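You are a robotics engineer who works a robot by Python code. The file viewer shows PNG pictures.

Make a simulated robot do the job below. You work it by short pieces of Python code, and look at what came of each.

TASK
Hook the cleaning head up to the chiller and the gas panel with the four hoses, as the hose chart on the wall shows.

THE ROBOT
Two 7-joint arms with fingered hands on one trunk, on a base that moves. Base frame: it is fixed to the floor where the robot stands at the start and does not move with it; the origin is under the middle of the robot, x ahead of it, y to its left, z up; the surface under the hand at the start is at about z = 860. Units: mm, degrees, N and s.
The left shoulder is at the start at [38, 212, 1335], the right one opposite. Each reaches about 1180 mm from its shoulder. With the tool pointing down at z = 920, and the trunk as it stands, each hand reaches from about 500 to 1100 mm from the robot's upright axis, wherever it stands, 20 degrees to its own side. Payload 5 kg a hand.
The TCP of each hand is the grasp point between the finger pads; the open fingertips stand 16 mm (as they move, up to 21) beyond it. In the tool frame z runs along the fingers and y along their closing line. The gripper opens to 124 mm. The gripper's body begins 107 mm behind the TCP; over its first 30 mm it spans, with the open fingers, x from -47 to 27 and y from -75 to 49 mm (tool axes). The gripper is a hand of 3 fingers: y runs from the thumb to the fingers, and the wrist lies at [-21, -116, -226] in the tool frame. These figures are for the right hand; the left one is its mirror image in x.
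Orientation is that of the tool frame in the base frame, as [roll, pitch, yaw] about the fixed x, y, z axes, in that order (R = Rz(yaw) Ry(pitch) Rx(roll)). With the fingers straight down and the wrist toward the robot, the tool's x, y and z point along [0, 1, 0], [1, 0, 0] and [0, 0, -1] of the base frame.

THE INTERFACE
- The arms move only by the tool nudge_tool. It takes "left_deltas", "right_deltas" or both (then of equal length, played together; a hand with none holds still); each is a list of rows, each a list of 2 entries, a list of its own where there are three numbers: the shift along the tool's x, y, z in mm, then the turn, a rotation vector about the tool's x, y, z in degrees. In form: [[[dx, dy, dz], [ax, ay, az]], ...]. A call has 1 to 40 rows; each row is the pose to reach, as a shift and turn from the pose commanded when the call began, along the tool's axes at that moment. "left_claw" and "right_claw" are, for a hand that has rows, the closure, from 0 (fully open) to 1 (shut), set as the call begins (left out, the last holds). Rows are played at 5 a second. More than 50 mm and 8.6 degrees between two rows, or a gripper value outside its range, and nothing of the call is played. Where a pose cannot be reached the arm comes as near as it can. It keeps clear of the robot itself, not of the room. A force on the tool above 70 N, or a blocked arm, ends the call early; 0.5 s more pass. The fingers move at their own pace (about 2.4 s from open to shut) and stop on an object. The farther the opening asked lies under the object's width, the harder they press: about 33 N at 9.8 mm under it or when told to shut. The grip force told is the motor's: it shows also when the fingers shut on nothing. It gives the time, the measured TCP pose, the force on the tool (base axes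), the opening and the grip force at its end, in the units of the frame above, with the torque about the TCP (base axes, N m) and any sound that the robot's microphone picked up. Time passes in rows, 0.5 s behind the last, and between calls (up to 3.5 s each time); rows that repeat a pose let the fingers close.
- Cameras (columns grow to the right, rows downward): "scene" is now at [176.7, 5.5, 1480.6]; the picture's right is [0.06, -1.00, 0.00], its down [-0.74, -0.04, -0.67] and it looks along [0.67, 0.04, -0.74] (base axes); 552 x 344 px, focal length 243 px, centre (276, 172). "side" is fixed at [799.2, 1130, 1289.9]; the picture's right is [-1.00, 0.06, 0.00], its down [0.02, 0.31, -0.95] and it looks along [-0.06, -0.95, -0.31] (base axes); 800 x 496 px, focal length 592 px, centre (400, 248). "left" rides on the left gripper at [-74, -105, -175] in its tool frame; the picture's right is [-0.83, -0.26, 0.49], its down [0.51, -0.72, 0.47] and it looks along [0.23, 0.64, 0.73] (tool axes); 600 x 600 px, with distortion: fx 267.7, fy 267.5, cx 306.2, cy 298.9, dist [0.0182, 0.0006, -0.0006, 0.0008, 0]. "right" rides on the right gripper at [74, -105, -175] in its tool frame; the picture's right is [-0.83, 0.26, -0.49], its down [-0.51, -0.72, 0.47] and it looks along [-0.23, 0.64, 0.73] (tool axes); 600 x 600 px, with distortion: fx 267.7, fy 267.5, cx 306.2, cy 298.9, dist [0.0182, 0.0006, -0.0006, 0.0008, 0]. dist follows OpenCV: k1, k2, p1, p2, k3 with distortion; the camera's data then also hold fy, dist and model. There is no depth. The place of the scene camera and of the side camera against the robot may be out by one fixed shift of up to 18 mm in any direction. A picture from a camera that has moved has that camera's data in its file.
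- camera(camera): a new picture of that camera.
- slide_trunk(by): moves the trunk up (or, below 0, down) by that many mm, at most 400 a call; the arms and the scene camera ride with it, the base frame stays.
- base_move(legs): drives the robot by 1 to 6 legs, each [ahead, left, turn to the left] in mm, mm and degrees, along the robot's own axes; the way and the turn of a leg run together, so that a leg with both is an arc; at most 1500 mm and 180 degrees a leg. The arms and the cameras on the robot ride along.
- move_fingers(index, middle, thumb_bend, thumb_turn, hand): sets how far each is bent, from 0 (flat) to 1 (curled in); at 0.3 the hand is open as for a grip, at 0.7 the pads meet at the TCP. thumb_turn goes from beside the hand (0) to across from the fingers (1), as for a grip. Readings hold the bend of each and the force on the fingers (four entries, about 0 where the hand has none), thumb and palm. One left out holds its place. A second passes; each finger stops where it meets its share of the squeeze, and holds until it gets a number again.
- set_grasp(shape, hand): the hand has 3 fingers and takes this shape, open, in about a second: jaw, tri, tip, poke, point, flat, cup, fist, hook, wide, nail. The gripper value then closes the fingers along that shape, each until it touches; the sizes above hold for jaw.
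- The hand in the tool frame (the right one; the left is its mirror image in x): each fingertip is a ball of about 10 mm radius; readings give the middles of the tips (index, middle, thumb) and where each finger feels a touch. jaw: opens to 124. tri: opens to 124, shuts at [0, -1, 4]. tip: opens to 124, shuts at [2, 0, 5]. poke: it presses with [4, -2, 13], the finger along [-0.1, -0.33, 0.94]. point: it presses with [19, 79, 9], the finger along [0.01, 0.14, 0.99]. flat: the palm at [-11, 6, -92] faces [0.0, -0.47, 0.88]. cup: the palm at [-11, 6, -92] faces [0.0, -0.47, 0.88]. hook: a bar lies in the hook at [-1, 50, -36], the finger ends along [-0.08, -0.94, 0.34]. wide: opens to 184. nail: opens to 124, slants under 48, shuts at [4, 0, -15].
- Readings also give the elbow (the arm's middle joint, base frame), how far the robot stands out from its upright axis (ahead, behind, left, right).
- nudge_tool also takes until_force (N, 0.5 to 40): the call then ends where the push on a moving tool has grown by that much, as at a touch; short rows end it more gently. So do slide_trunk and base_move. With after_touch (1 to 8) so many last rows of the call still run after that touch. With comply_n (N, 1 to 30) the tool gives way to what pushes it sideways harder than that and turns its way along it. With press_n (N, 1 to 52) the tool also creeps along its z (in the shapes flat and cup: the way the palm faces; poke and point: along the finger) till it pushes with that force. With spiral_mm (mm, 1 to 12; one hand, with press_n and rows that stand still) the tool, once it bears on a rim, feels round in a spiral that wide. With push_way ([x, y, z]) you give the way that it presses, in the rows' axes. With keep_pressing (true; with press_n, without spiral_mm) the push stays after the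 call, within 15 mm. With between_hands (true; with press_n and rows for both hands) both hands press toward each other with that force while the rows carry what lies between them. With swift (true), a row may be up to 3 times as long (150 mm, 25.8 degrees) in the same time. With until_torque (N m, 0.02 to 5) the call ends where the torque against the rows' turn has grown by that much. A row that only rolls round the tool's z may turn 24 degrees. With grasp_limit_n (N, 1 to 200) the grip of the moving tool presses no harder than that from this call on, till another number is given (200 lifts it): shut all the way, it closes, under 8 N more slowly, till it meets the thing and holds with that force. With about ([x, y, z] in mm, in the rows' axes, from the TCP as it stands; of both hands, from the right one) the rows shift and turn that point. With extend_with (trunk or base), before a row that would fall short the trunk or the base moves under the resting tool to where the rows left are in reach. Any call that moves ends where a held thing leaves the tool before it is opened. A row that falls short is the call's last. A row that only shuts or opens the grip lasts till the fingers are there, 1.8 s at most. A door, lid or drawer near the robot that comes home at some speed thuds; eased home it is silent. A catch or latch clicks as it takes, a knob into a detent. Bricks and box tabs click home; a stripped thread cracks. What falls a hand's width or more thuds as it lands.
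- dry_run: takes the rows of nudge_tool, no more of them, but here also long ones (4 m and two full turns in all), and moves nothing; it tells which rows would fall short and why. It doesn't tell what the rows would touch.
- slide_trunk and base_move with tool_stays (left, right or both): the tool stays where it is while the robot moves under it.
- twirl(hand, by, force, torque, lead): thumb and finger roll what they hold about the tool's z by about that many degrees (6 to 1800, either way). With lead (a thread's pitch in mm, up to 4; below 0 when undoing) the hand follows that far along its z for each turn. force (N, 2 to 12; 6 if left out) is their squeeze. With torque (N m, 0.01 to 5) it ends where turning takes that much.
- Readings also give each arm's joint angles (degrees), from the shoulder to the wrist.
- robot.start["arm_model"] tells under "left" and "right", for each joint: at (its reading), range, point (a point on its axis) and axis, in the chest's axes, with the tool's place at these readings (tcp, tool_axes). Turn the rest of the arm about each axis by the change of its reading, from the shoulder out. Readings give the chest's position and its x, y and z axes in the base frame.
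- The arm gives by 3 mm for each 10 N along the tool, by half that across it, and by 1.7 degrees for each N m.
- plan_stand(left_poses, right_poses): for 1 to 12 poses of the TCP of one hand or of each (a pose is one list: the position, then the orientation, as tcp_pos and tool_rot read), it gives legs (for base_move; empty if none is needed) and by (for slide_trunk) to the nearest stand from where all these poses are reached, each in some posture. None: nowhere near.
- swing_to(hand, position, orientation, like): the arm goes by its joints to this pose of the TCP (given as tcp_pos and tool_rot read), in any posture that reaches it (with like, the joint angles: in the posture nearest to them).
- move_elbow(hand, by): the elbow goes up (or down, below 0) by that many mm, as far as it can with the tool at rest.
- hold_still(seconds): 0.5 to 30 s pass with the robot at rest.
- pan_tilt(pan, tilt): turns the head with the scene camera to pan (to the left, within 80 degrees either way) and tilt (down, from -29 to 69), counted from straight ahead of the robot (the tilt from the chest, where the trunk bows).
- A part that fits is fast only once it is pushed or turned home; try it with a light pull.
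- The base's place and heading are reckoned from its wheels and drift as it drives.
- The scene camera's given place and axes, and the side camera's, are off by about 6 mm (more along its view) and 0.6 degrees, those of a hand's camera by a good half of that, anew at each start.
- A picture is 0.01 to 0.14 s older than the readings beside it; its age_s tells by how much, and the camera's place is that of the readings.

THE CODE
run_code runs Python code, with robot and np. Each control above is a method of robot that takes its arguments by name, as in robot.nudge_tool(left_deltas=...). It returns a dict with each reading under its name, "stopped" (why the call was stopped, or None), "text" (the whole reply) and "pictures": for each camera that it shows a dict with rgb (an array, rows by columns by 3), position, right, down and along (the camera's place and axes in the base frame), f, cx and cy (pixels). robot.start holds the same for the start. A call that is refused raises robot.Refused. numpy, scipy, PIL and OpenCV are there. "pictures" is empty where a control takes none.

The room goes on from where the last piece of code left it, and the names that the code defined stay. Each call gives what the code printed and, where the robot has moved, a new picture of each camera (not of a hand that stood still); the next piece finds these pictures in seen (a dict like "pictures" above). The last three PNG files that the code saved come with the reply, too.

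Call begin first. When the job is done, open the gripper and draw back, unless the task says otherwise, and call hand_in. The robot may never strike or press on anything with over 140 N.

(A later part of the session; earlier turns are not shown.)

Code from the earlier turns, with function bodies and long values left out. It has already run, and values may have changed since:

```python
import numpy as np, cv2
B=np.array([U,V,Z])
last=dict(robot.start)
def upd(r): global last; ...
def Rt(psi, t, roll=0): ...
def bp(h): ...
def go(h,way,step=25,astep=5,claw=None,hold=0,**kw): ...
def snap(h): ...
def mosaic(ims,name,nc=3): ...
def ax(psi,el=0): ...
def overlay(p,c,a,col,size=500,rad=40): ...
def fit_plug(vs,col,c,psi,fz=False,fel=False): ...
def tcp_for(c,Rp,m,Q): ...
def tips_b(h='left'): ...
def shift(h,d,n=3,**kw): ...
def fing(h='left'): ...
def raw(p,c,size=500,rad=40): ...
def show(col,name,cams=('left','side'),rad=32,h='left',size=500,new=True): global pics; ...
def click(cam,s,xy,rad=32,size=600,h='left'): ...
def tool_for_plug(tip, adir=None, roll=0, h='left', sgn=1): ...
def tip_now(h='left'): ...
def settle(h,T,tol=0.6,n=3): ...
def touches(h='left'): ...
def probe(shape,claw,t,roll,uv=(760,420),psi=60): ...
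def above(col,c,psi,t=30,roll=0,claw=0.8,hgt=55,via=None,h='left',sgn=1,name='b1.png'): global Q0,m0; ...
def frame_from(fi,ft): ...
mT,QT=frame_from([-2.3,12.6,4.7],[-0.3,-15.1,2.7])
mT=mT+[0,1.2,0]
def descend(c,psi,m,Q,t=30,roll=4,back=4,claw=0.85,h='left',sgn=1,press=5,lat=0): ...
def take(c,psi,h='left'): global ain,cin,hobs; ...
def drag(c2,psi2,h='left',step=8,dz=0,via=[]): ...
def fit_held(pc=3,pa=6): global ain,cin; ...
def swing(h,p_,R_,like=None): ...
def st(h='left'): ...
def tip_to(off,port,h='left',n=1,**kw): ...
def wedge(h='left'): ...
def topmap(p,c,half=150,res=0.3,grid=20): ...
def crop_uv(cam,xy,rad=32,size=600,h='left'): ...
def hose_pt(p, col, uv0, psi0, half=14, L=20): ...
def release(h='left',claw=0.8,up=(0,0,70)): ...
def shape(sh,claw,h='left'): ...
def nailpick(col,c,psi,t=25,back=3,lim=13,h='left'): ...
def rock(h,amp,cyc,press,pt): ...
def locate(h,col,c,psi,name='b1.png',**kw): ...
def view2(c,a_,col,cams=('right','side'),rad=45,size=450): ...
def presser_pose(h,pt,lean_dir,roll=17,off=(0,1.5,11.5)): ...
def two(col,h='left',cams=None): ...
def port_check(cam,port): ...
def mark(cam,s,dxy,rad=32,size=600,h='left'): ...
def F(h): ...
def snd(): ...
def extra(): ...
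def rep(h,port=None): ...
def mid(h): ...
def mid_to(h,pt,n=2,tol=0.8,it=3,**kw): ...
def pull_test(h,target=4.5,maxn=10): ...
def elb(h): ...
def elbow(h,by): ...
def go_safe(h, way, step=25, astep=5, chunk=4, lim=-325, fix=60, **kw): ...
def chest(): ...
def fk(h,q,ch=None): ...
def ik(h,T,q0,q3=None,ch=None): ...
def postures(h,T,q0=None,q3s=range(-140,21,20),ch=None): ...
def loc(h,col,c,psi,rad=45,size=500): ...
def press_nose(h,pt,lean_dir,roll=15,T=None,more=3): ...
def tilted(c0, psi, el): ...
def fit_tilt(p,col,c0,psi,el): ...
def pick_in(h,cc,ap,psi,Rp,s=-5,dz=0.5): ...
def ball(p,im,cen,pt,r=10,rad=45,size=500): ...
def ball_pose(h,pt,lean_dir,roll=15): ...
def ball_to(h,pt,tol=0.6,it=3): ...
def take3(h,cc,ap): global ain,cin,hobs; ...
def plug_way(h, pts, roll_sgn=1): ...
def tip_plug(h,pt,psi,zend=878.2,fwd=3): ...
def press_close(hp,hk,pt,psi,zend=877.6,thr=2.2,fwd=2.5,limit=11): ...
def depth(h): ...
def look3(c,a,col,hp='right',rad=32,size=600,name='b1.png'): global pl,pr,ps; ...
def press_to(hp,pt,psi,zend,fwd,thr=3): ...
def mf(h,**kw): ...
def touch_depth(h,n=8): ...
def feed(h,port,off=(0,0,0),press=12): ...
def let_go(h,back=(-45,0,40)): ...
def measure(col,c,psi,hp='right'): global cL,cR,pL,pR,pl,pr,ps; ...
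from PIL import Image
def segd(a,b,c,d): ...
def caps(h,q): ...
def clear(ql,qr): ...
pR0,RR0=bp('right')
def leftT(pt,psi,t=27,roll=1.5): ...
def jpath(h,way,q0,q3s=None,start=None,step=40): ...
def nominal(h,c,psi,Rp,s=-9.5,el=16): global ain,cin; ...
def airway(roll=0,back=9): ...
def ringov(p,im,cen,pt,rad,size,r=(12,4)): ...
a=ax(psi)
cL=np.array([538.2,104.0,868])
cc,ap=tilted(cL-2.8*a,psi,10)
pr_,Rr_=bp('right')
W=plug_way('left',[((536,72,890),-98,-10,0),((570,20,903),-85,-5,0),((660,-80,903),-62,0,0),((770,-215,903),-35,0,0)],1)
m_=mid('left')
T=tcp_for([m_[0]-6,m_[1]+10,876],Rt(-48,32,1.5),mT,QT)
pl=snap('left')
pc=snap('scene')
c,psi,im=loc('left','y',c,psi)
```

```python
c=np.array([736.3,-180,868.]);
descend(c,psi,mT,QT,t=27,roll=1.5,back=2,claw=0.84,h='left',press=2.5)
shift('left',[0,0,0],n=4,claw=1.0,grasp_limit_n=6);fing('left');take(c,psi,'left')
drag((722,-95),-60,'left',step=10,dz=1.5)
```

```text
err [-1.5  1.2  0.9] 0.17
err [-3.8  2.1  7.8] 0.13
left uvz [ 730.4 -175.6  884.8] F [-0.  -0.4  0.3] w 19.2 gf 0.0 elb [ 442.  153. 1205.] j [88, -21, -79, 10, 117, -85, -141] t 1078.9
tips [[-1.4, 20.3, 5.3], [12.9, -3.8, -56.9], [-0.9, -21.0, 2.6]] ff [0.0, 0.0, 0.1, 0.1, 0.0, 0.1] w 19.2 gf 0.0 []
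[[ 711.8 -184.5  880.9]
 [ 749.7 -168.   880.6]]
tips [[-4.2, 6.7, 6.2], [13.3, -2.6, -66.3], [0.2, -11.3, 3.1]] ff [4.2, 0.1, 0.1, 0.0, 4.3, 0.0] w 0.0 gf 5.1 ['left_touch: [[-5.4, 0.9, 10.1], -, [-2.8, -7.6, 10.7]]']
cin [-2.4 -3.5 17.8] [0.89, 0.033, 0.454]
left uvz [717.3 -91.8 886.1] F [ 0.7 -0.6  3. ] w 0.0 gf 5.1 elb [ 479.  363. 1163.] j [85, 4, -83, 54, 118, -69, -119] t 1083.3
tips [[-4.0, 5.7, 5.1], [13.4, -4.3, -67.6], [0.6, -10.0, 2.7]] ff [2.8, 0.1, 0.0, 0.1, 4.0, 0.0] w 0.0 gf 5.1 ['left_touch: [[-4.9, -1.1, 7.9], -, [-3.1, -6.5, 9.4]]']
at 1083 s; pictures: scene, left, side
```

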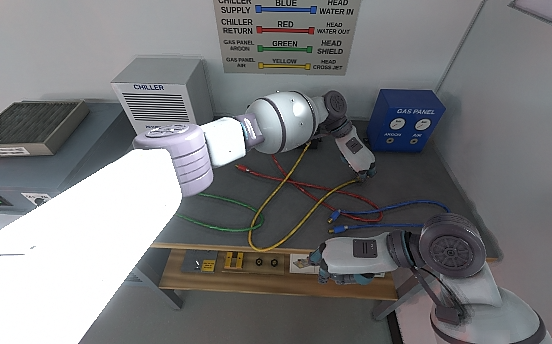

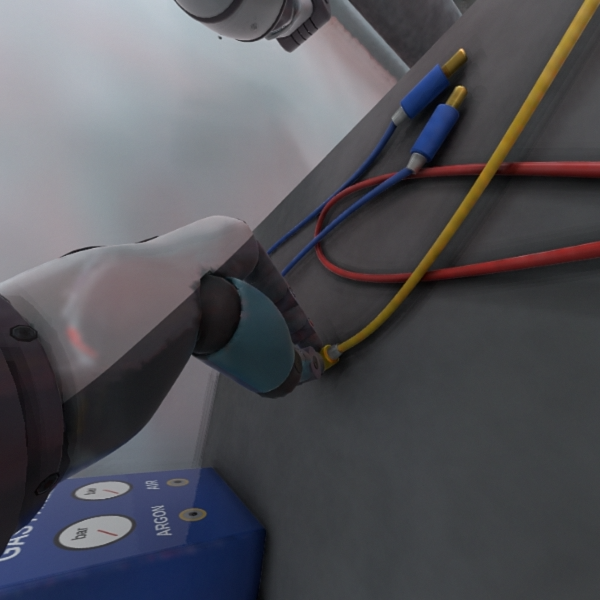

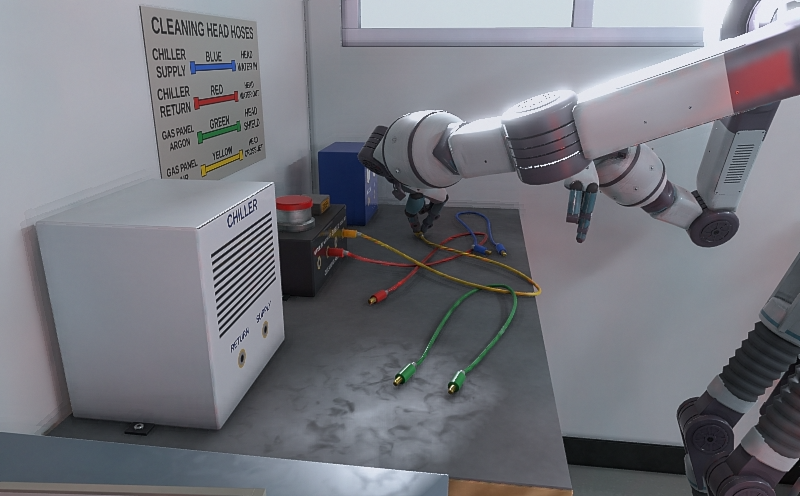

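```python
shift('left',[0,0,14],n=0,step=5);shift('left',[-8,22,22],n=2,claw=0.84)
c,psi,im=loc('left','y',[722,-97],-62)
c,psi,im=loc('left','y',c,psi)
pl=snap('left');mosaic([im,topmap(pl,[700,-90,864],125,0.5)],'b1.png',2);st('left')
```

```text
STOPPED stopped in row 3 (left hand): the held thing left the tool; the commanded pose is now the measured one
left sees [728.  -88.1 868. ] -72.2 0.445
left sees [731.  -89.6 868. ] -55.3 0.386
Traceback (most recent call last):
  File "code163", line 4, in <module>
    pl=snap('left');mosaic([im,topmap(pl,[700,-90,864],125,0.5)],'b1.png',2);st('left')
                    ~~~~~~^^^^^^^^^^^^^^^^^^^^^^^^^^^^^^^^^^^^^^^^^^^^^^^^^^
  File "code7", line 11, in mosaic
    for i,im in enumerate(ims): M[(i//nc)*h:(i//nc+1)*h,(i%nc)*w:(i%nc+1)*w]=im
                                ~^^^^^^^^^^^^^^^^^^^^^^^^^^^^^^^^^^^^^^^^^^^
ValueError: could not broadcast input array from shape (501,501,3) into shape (500,500,3)
at 1086 s; pictures: scene, left, side
```

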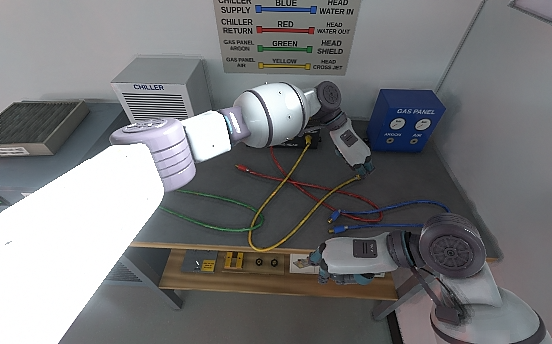

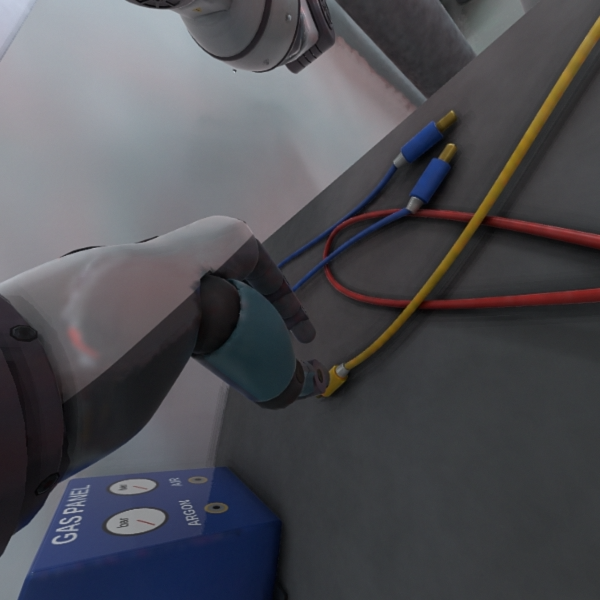

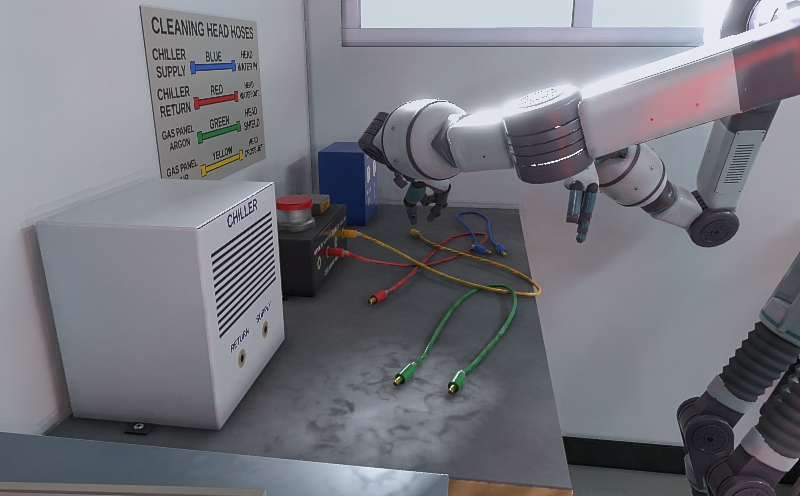

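```python
shift('left',[12,-32,8],n=2,step=15)
c,psi,im=loc('left','y',[731,-90],-50)
c,psi,im=loc('left','y',c,psi)
pl=snap('left');mosaic([im,topmap(pl,[700,-90,864],125,0.5)[:500,:500]],'b1.png',2);st('left')
```

```text
left sees [731.4 -91.6 868. ] -55.9 0.209
left sees [731.4 -91.6 868. ] -56.0 0.208
left uvz [722.1 -99.1 924.2] F [ 1.1 -0.1 -0.2] w 19.4 gf 0.1 elb [ 489.  354. 1178.] j [88, 4, -82, 55, 118, -70, -117] t 1086.8
at 1087 s; pictures: scene, left, side, b1.png
```

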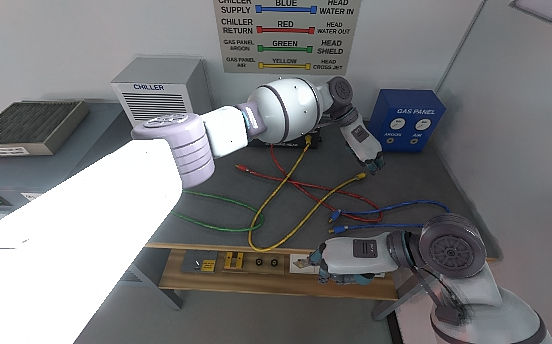

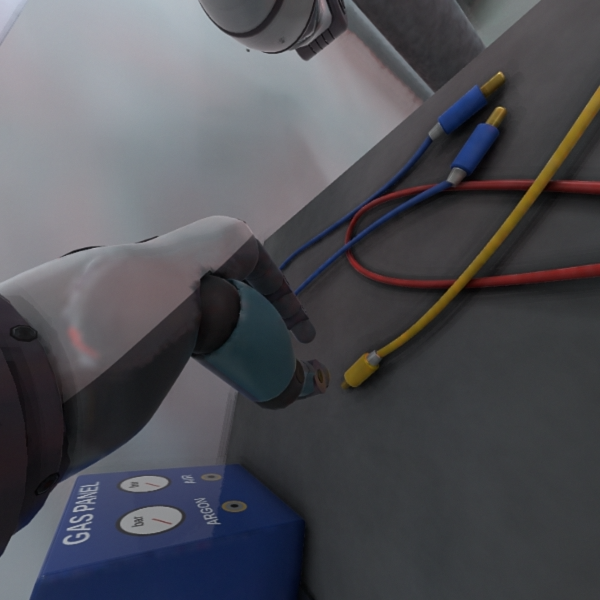

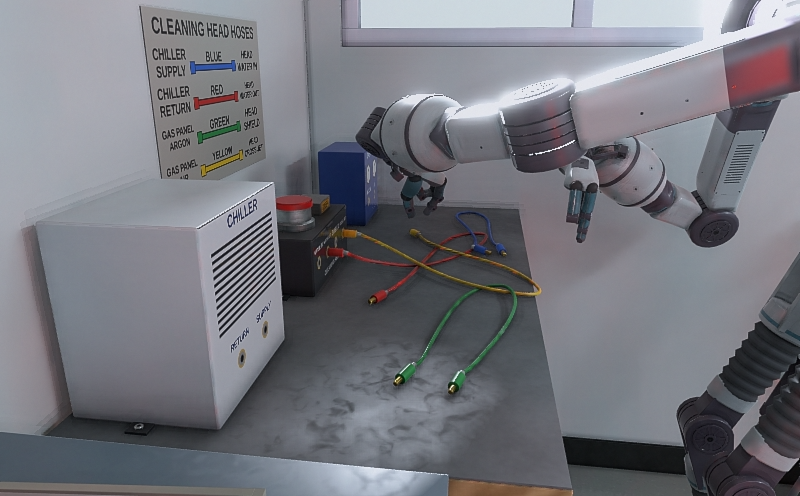

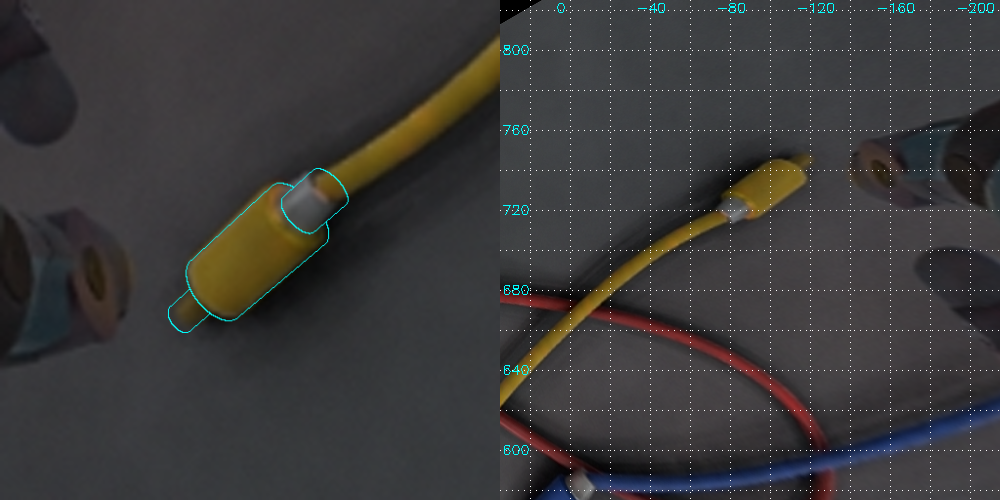

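```python
cL=c.copy();psi=-56.0;a=ax(psi)
ql=np.array(last['left_joint angles']);qr=np.array(last['right_joint angles'])
Tl=tcp_for(cL-30*a+[0,0,45],Rt(psi,33,1.5),mT,QT);ql2,e=ik('left',Tl,ql);print('left hover',ql2.round(),e)
Tl3=tcp_for(cL-10*a+[0,0,5],Rt(psi,33,1.5),mT,QT);ql3,e=ik('left',Tl3,ql);print('left pick',ql3.round(),e)
for hd in (-66,-80):
    T=ball_pose('right',cL+26*a+[0,0,10],hd,15);print(hd);postures('right',T,q3s=(-30,-15,0))
    q,e=ik('right',T,qr,-10);print('clear',clear(ql3,q),[np.round(x[1]).tolist() for x in caps('right',q)])
```

```text
left hover [  84.   13.  -81.   67.  116.  -62. -116.] 0.0007780763565029789
left pick [  82.    8.  -81.   60.  117.  -62. -120.] 0.00045083833954811565
-66
[69, 26, -30, 47, 89, -108, -103] err 0.0 elb [ 396. -253. 1086.] wr [ 839. -260. 1069.]
[66, 20, -16, 47, 75, -114, -104] err 0.0 elb [ 398. -221. 1066.] wr [ 839. -260. 1069.]
[66, 20, -15, 47, 75, -114, -104] err 0.6 elb [ 397. -220. 1066.] wr [ 839. -260. 1069.]
clear -40.14389446116762 [[398.0, -221.0, 1066.0], [839.0, -260.0, 1069.0], [765.0, -122.0, 970.0], [750.0, -113.0, 881.0], [742.0, -277.0, 1022.0]]
-80
[63, 31, -30, 57, 94, -96, -90] err 0.0 elb [ 358. -292. 1067.] wr [ 801. -278. 1069.]
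[60, 24, -15, 57, 81, -104, -91] err 0.0 elb [ 360. -251. 1038.] wr [ 801. -278. 1069.]
[59, 17, 0, 57, 66, -112, -93] err 0.0 elb [ 367. -200. 1019.] wr [ 801. -278. 1069.]
clear -39.39143462847629 [[362.0, -235.0, 1030.0], [801.0, -278.0, 1069.0], [762.0, -126.0, 970.0], [750.0, -114.0, 881.0], [703.0, -272.0, 1023.0]]
at 1087 s; pictures: none, as the robot has not moved
```

```python
go('left',[Tl],step=20,hold=1);st('left')
Th=ball_pose('right',cL+30*a+[0,0,37],-86,15);postures('right',Th,q3s=(-30,-20,-10))
Tm=ball_pose('right',[540,-40,935],-92,15)
go_safe('right',[Tm],step=30,chunk=3)
go_safe('right',[(Th[0]+[-60,0,25],Th[1])],step=30,chunk=3)
```

```text
left uvz [715.5 -66.8 916.8] F [-0.6  0.2  0.3] w 19.4 gf 0.1 elb [ 473.  430. 1159.] j [84, 12, -81, 67, 117, -61, -116] t 1087.9
[62, 33, -30, 63, 96, -92, -83] err 0.0 elb [ 344. -313. 1071.] wr [ 785. -286. 1096.]
[60, 29, -20, 63, 88, -97, -83] err 0.0 elb [ 345. -285. 1048.] wr [ 785. -286. 1096.]
[58, 24, -10, 63, 78, -103, -84] err 0.0 elb [ 349. -251. 1029.] wr [ 785. -286. 1096.]
right uvz [543.1 -41.9 937.6] F [-0.1  0.1 -0.9] w 0.2 gf 0.1 elb [ 171. -289.  935.] j [31, 28, -4, 110, 83, -97, -57] t 1091.4
right uvz [ 692.5 -118.4  931.3] F [-0.9 -0.2  0.1] w 0.2 gf 0.0 elb [ 296. -288. 1007.] j [51, 29, -10, 78, 85, -102, -76] t 1093.7
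at 1094 s; pictures: scene, right, left, side
```

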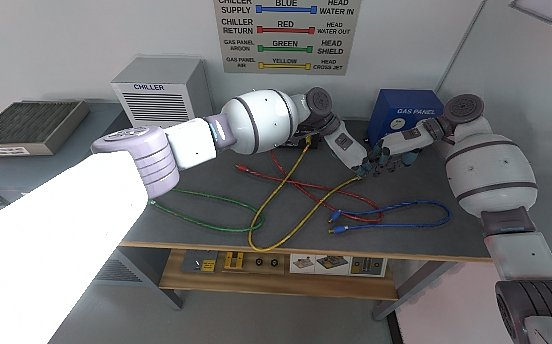

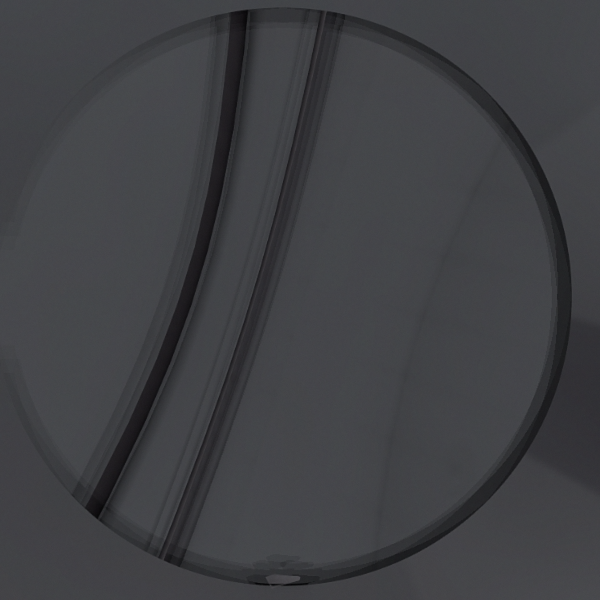

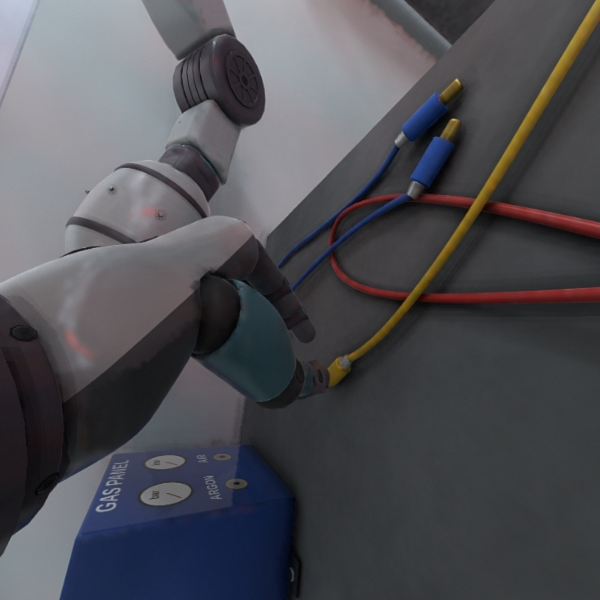

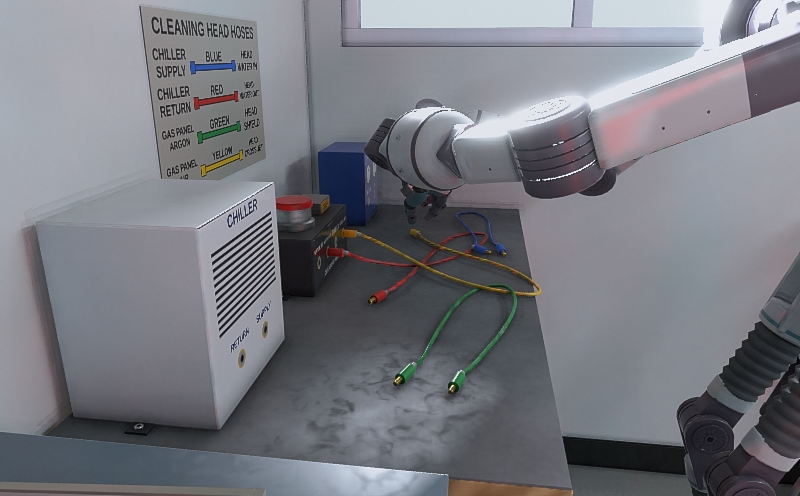

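```python
go('right',[Th],step=15,hold=1,until_force=5);st('right')
elbow('right',45)
if last['right_joint angles'][5]<-90 and elb('right')[1]>-318: elbow('right',20)
settle('right',Th,0.8,2)
cR,pR,i1=loc('right','y',cL,psi);pr=snap('right');ps=snap('side');ft=tips_b('right')[0]
mosaic([ball(pr,i1,cR,ft,8),ball(ps,overlay(ps,cL,ax(psi),'y',500,45),cL,ft,8)],'b1.png',2);print(ft)
```

```text
right uvz [ 751.6 -121.2  907.6] F [-1.5 -0.4  0.1] w 0.2 gf 0.1 elb [ 345. -269. 1034.] j [58, 26, -14, 63, 82, -101, -84] t 1097.3
right uvz [ 750.8 -121.3  908. ] F [ 0.5  0.9 -0.2] w 0.2 gf 0.1 elb [ 340. -327. 1081.] j [63, 35, -33, 64, 99, -90, -83] t 1098.4
err [ 0.1 -0.4  0.5] 0.22
right sees [731.  -88.5 868. ] -60.4 0.117
[ 748.3 -116.9  905.5]
at 1099 s; pictures: scene, right, side, b1.png
```

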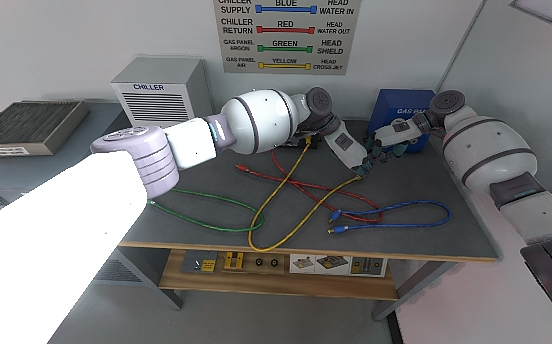

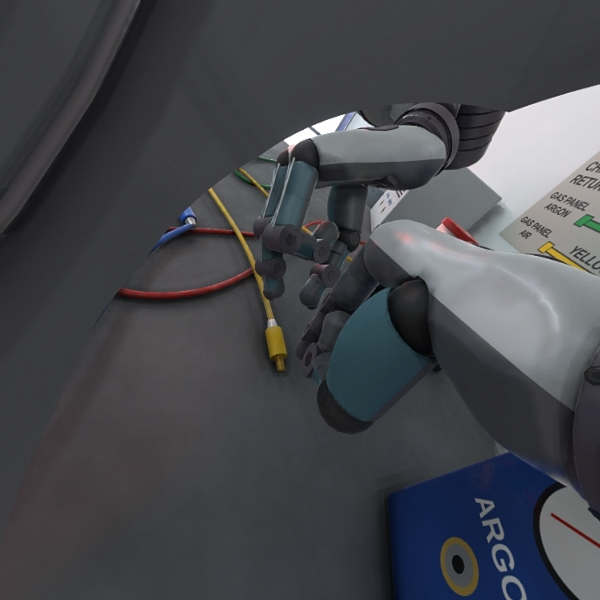

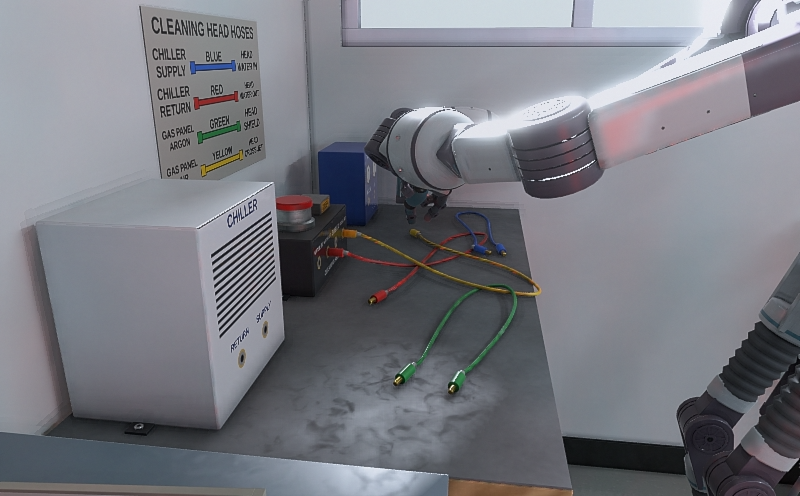

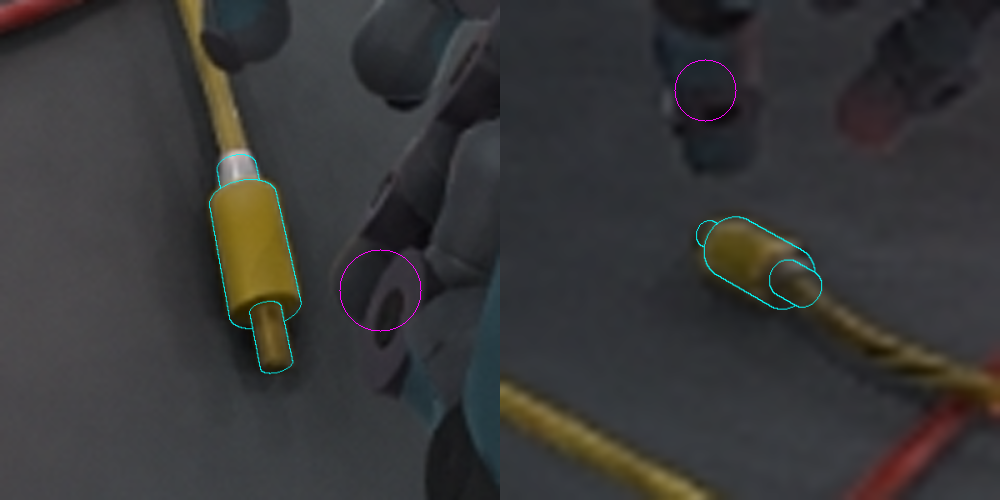

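```python
psi=-59.0;a=ax(psi)
cc,ap=tilted(cL-2*a,psi,16);Rp=Rt(psi,33,1.5)
Tp=pick_in('left',cc,ap,psi,Rp,s=-10.5,dz=-0.3)
pt=cR+24.5*ax(pR);ball_to('right',[pt[0],pt[1],885]);st('right');st('left')
look3(cL,a,'y')
```

```text
err [ 0.1 -0.8  0.9] 0.39
err [0.6 1.  1. ] 0.54
pin [726.6 -83.6 874.7] mid [728.1 -82.6 874.3] F [ 0.1 -0.1  0.5] [0.0, 0.1, 0.1, 0.0, 0.8, 0.0]
[[710.5 -93.8 875.4]
 [745.7 -71.3 873.1]]
ball err [-0.4 -0.1 -0.5]
right uvz [ 746.8 -111.6  887.2] F [0.5 0.8 4.7] w 0.2 gf 0.1 elb [ 341. -321. 1072.] j [62, 35, -34, 63, 100, -89, -84] t 1110.6
left uvz [726.4 -81.9 879.1] F [ 0.2 -0.9 -0.3] w 18.9 gf 0.0 elb [ 473.  390. 1144.] j [83, 8, -81, 58, 117, -65, -123] t 1110.6
at 1111 s; pictures: scene, right, left, side, b1.png
```

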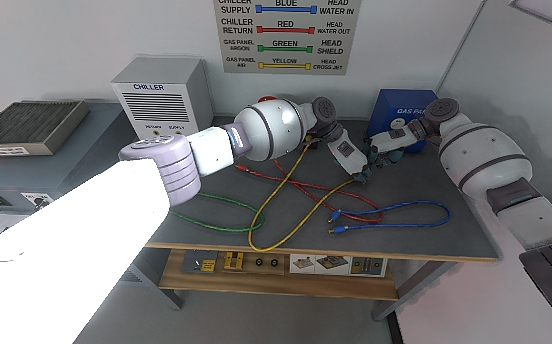

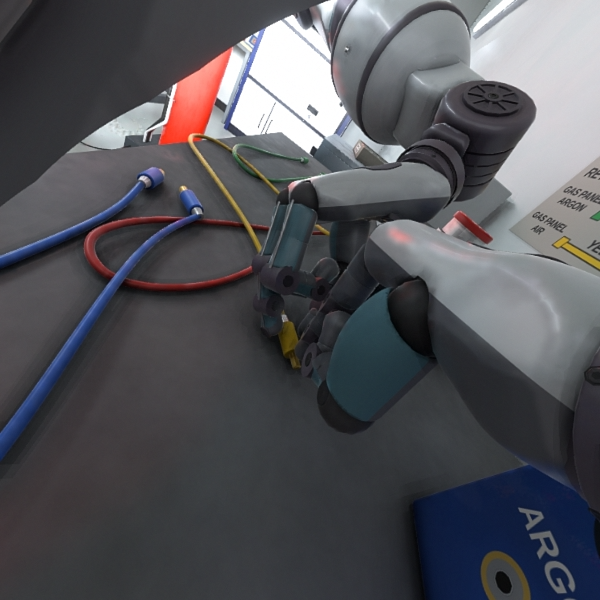

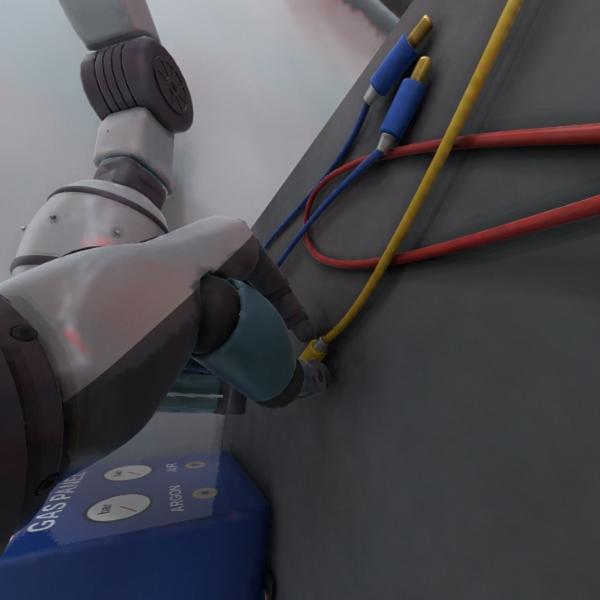

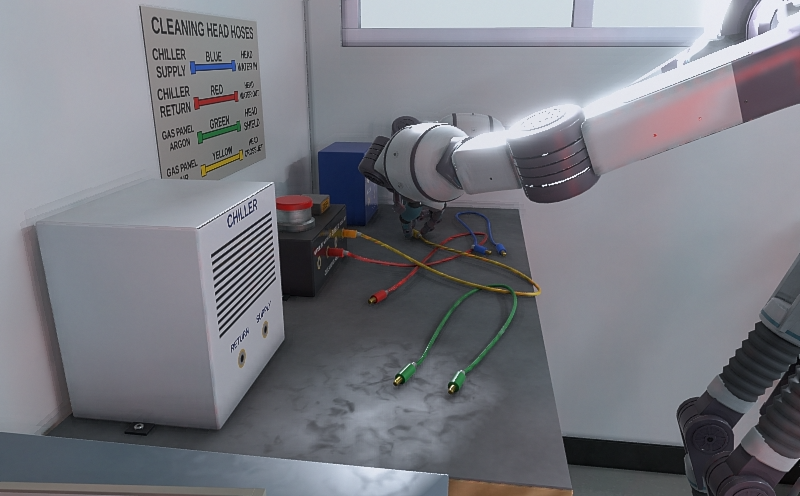

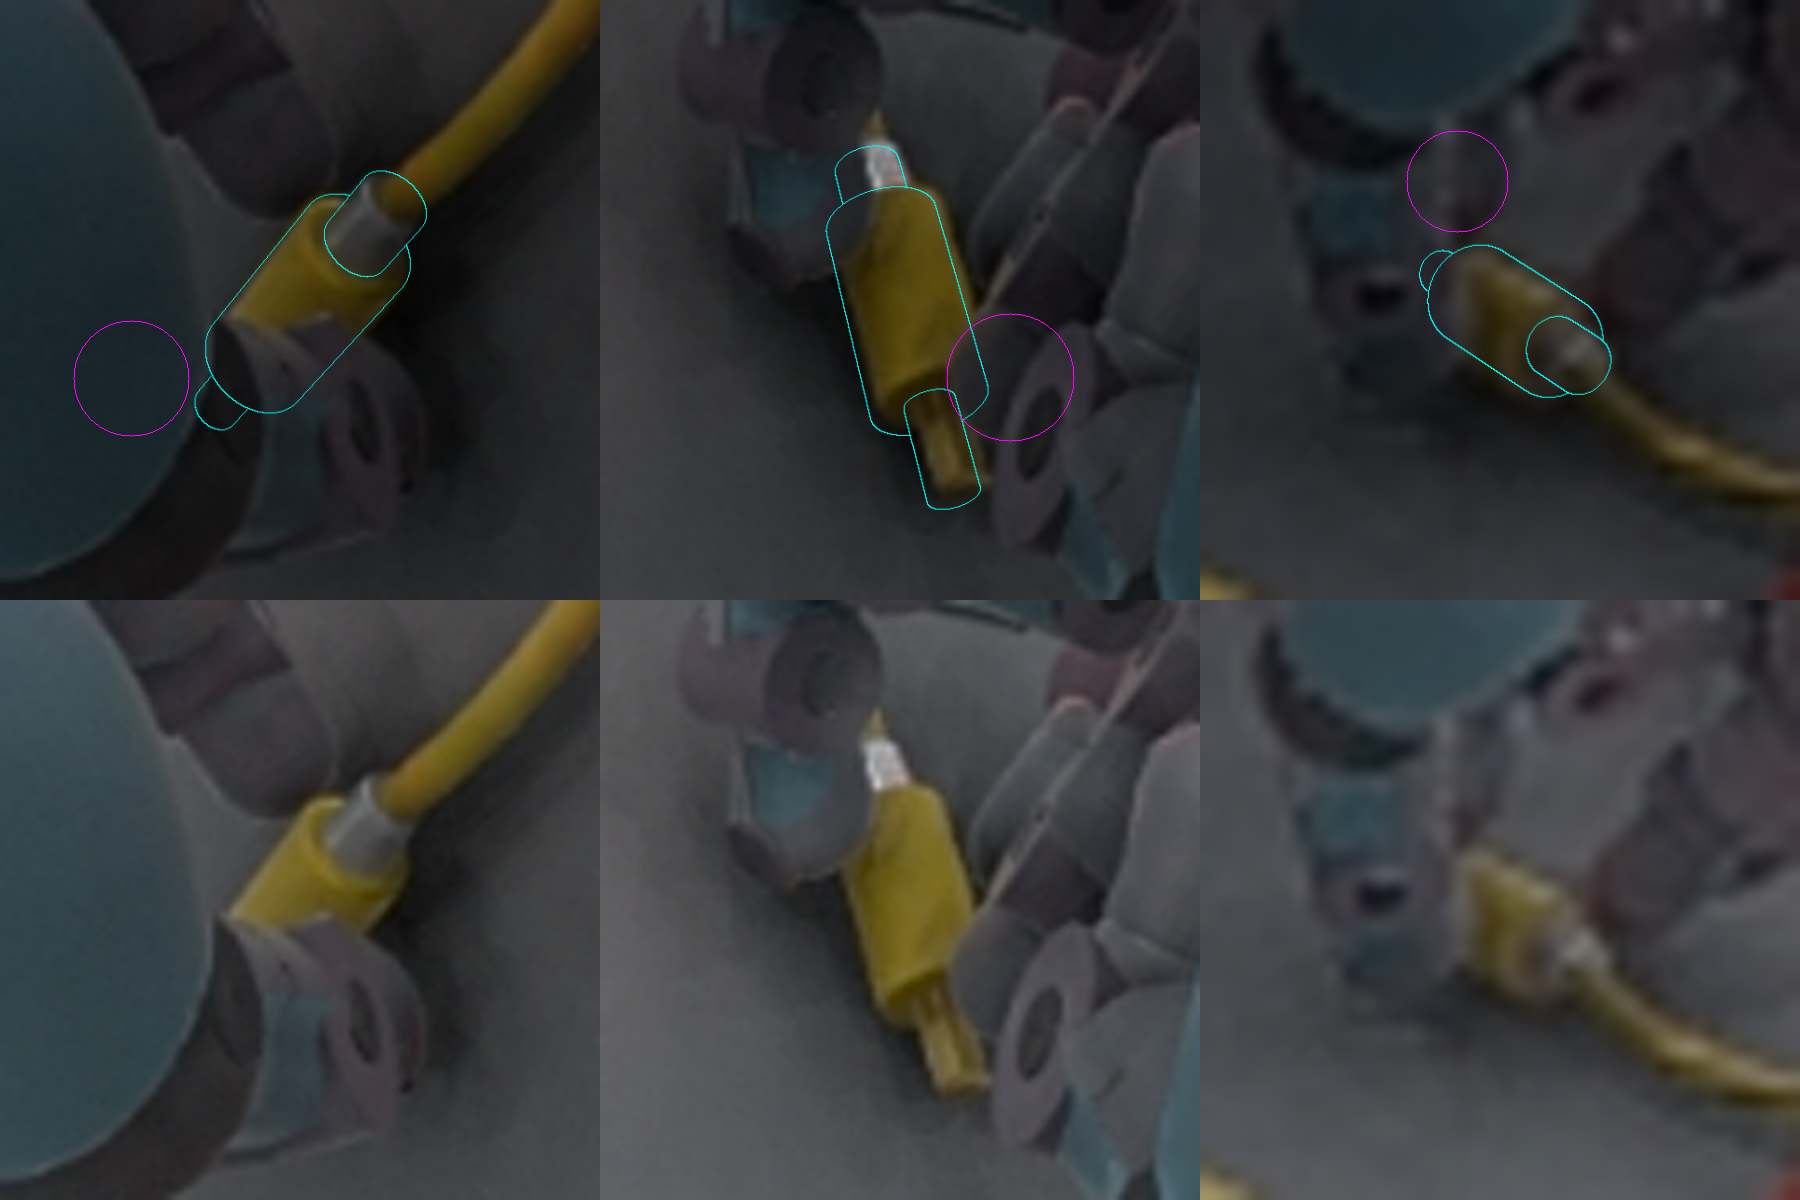

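```python
upd(robot.hold_still(seconds=1.0));print(F('right'),B@np.array(last['right_wrist_torque']),F('left'),B@np.array(last['left_wrist_torque']));fing('right');fing('left');print(tips_b('right')[0],tips_b('left')[[0,2]]);print(extra())
```

```text
[0.8 0.3 4.7] [0. 0. 0.] [ 0.3 -0.4  0.8] [-0. -0.  0.]
tips [[4.0, 1.2, 3.1], [-13.6, -5.4, -55.8], [8.9, -4.3, -50.2]] ff [4.3, 0.0, 0.1, 0.0, 0.0, 0.0] w 0.2 gf 0.0 ['right_touch: [[7.8, 5.3, 15.7], -, -]']
tips [[-1.7, 20.0, 5.0], [13.2, -4.8, -55.5], [-0.2, -20.2, 4.3]] ff [0.0, 0.1, 0.0, 0.1, 0.1, 0.0] w 18.9 gf 0.1 []
[ 742.6 -109.9  884.3] [[710.1 -94.1 875.6]
 [744.4 -73.2 874.4]]
[]
at 1112 s; pictures: scene, side
```

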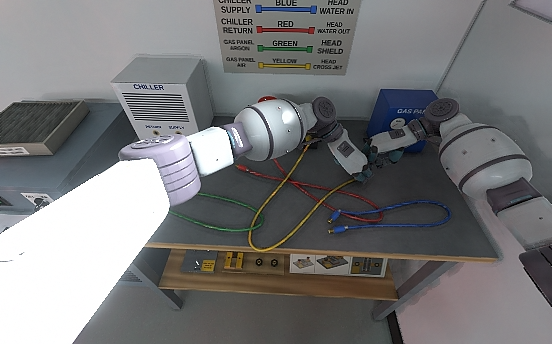

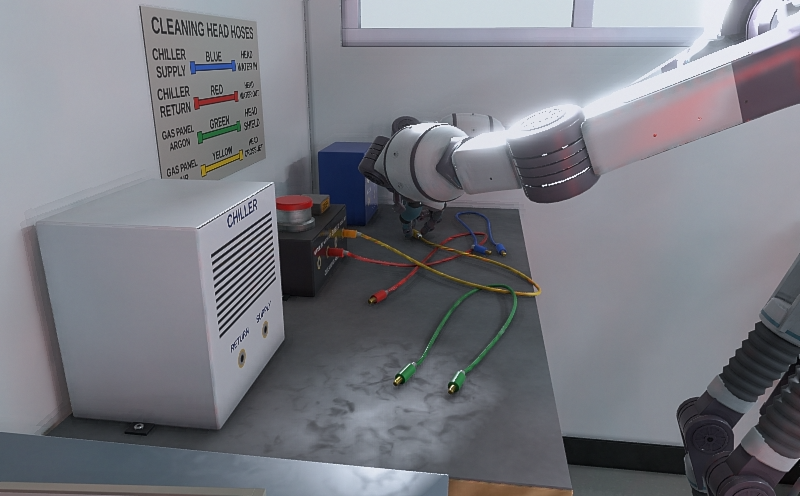

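```python
p_,R_=bp('right');tp=p_+R_@np.array([7.8,5.3,15.7]);print(tp,'s',(tp-cR)@ax(pR),'lat',(tp-cR)@ax(pR+90))
pr=snap('right');ps=snap('side');pl=snap('left')
c2,p2,e2,rms=fit_plug([pr],'y',cR,pR);print(c2,p2,rms)
cen=cR+15*ax(pR)
mosaic([ball(pr,ball(pr,raw(pr,cen,800,25),cen,tp,0.8,25,800),cen,tips_b('right')[0],10,25,800),overlay(pr,cR,ax(pR),'y',800,30)],'b1.png',2)
```

```text
[ 738.3 -102.9  873.3] s 16.11160366624251 lat -0.8131438300680784
[732.5 -89.8 868. ] -63.868784937289924 0.2485503644529426
at 1112 s; pictures: b1.png
```

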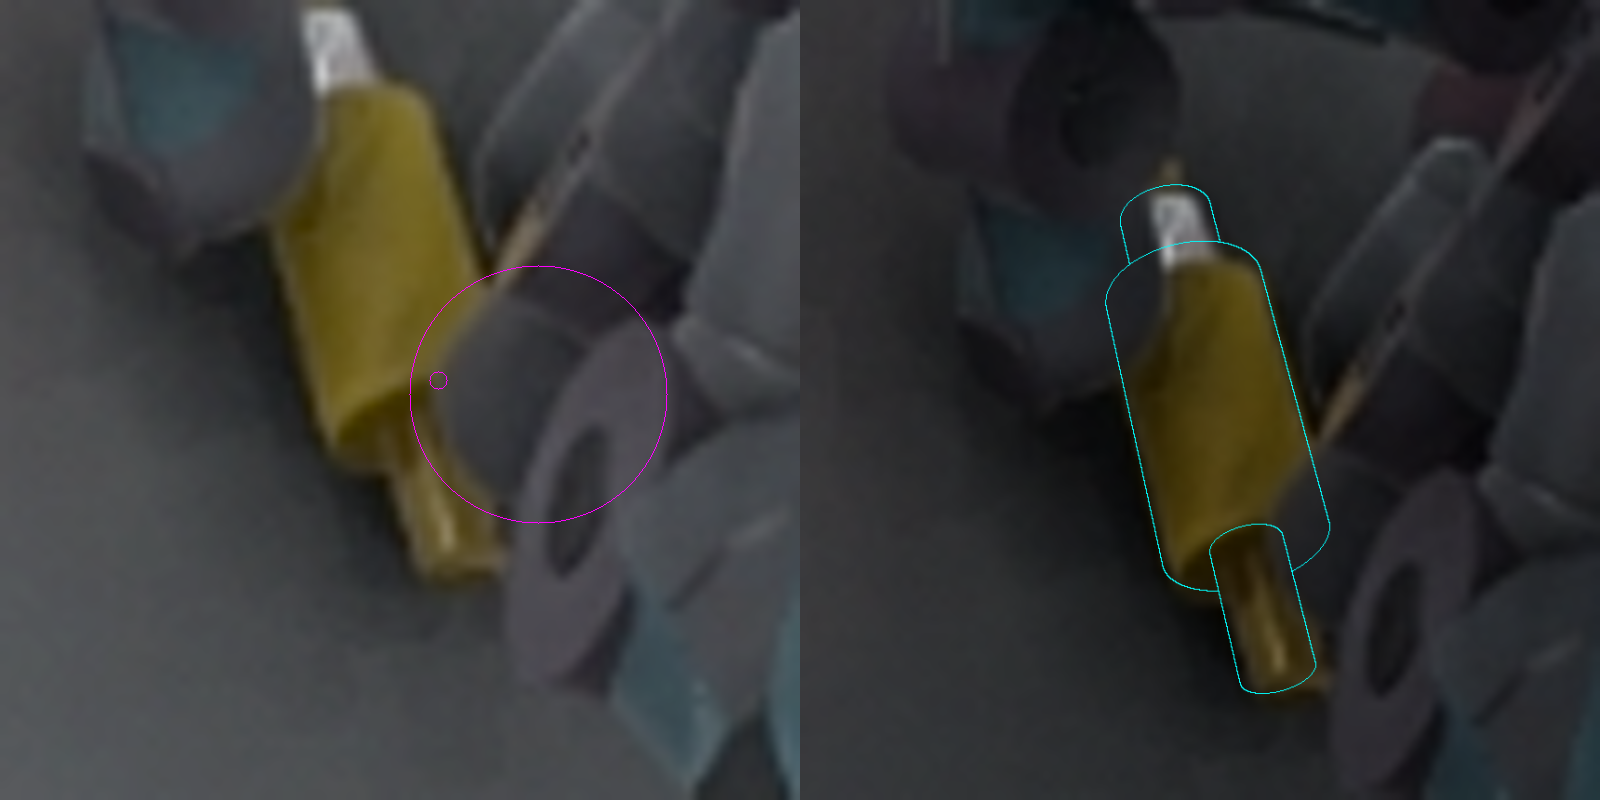

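```python
shift('right',[0,0,3],n=1)
cR2,pR2,_=loc('right','y',cR,pR)
pt=cR+28*ax(pR)+0.3*ax(pR+90);ball_to('right',[pt[0],pt[1],885.5]);print(F('right'),last['right_finger forces'])
press_to('right',pt,pR,879.5,1);fing('right')
look3(*tilted(cL,psi,12),'y')
```

```text
right sees [731.9 -89.7 868. ] -65.9 0.249
ball err [-0.8  0.9 -0.1]
[-0.6 -0.  -0.6] [0.0, 0.0, 0.0, 0.1, 0.0, 0.1]
press None [ 746.  -113.6  879. ] fwd 1.2 lat 0.3 [-0.5  0.5 -0.1] 0.2 [5.2, 0.9, 4.5]
tips [[5.2, 0.9, 4.5], [-13.6, -5.4, -55.8], [8.9, -4.3, -50.2]] ff [0.2, 0.0, 0.1, 0.1, 0.1, 0.0] w 0.2 gf 0.1 []
at 1117 s; pictures: scene, right, side, b1.png
```

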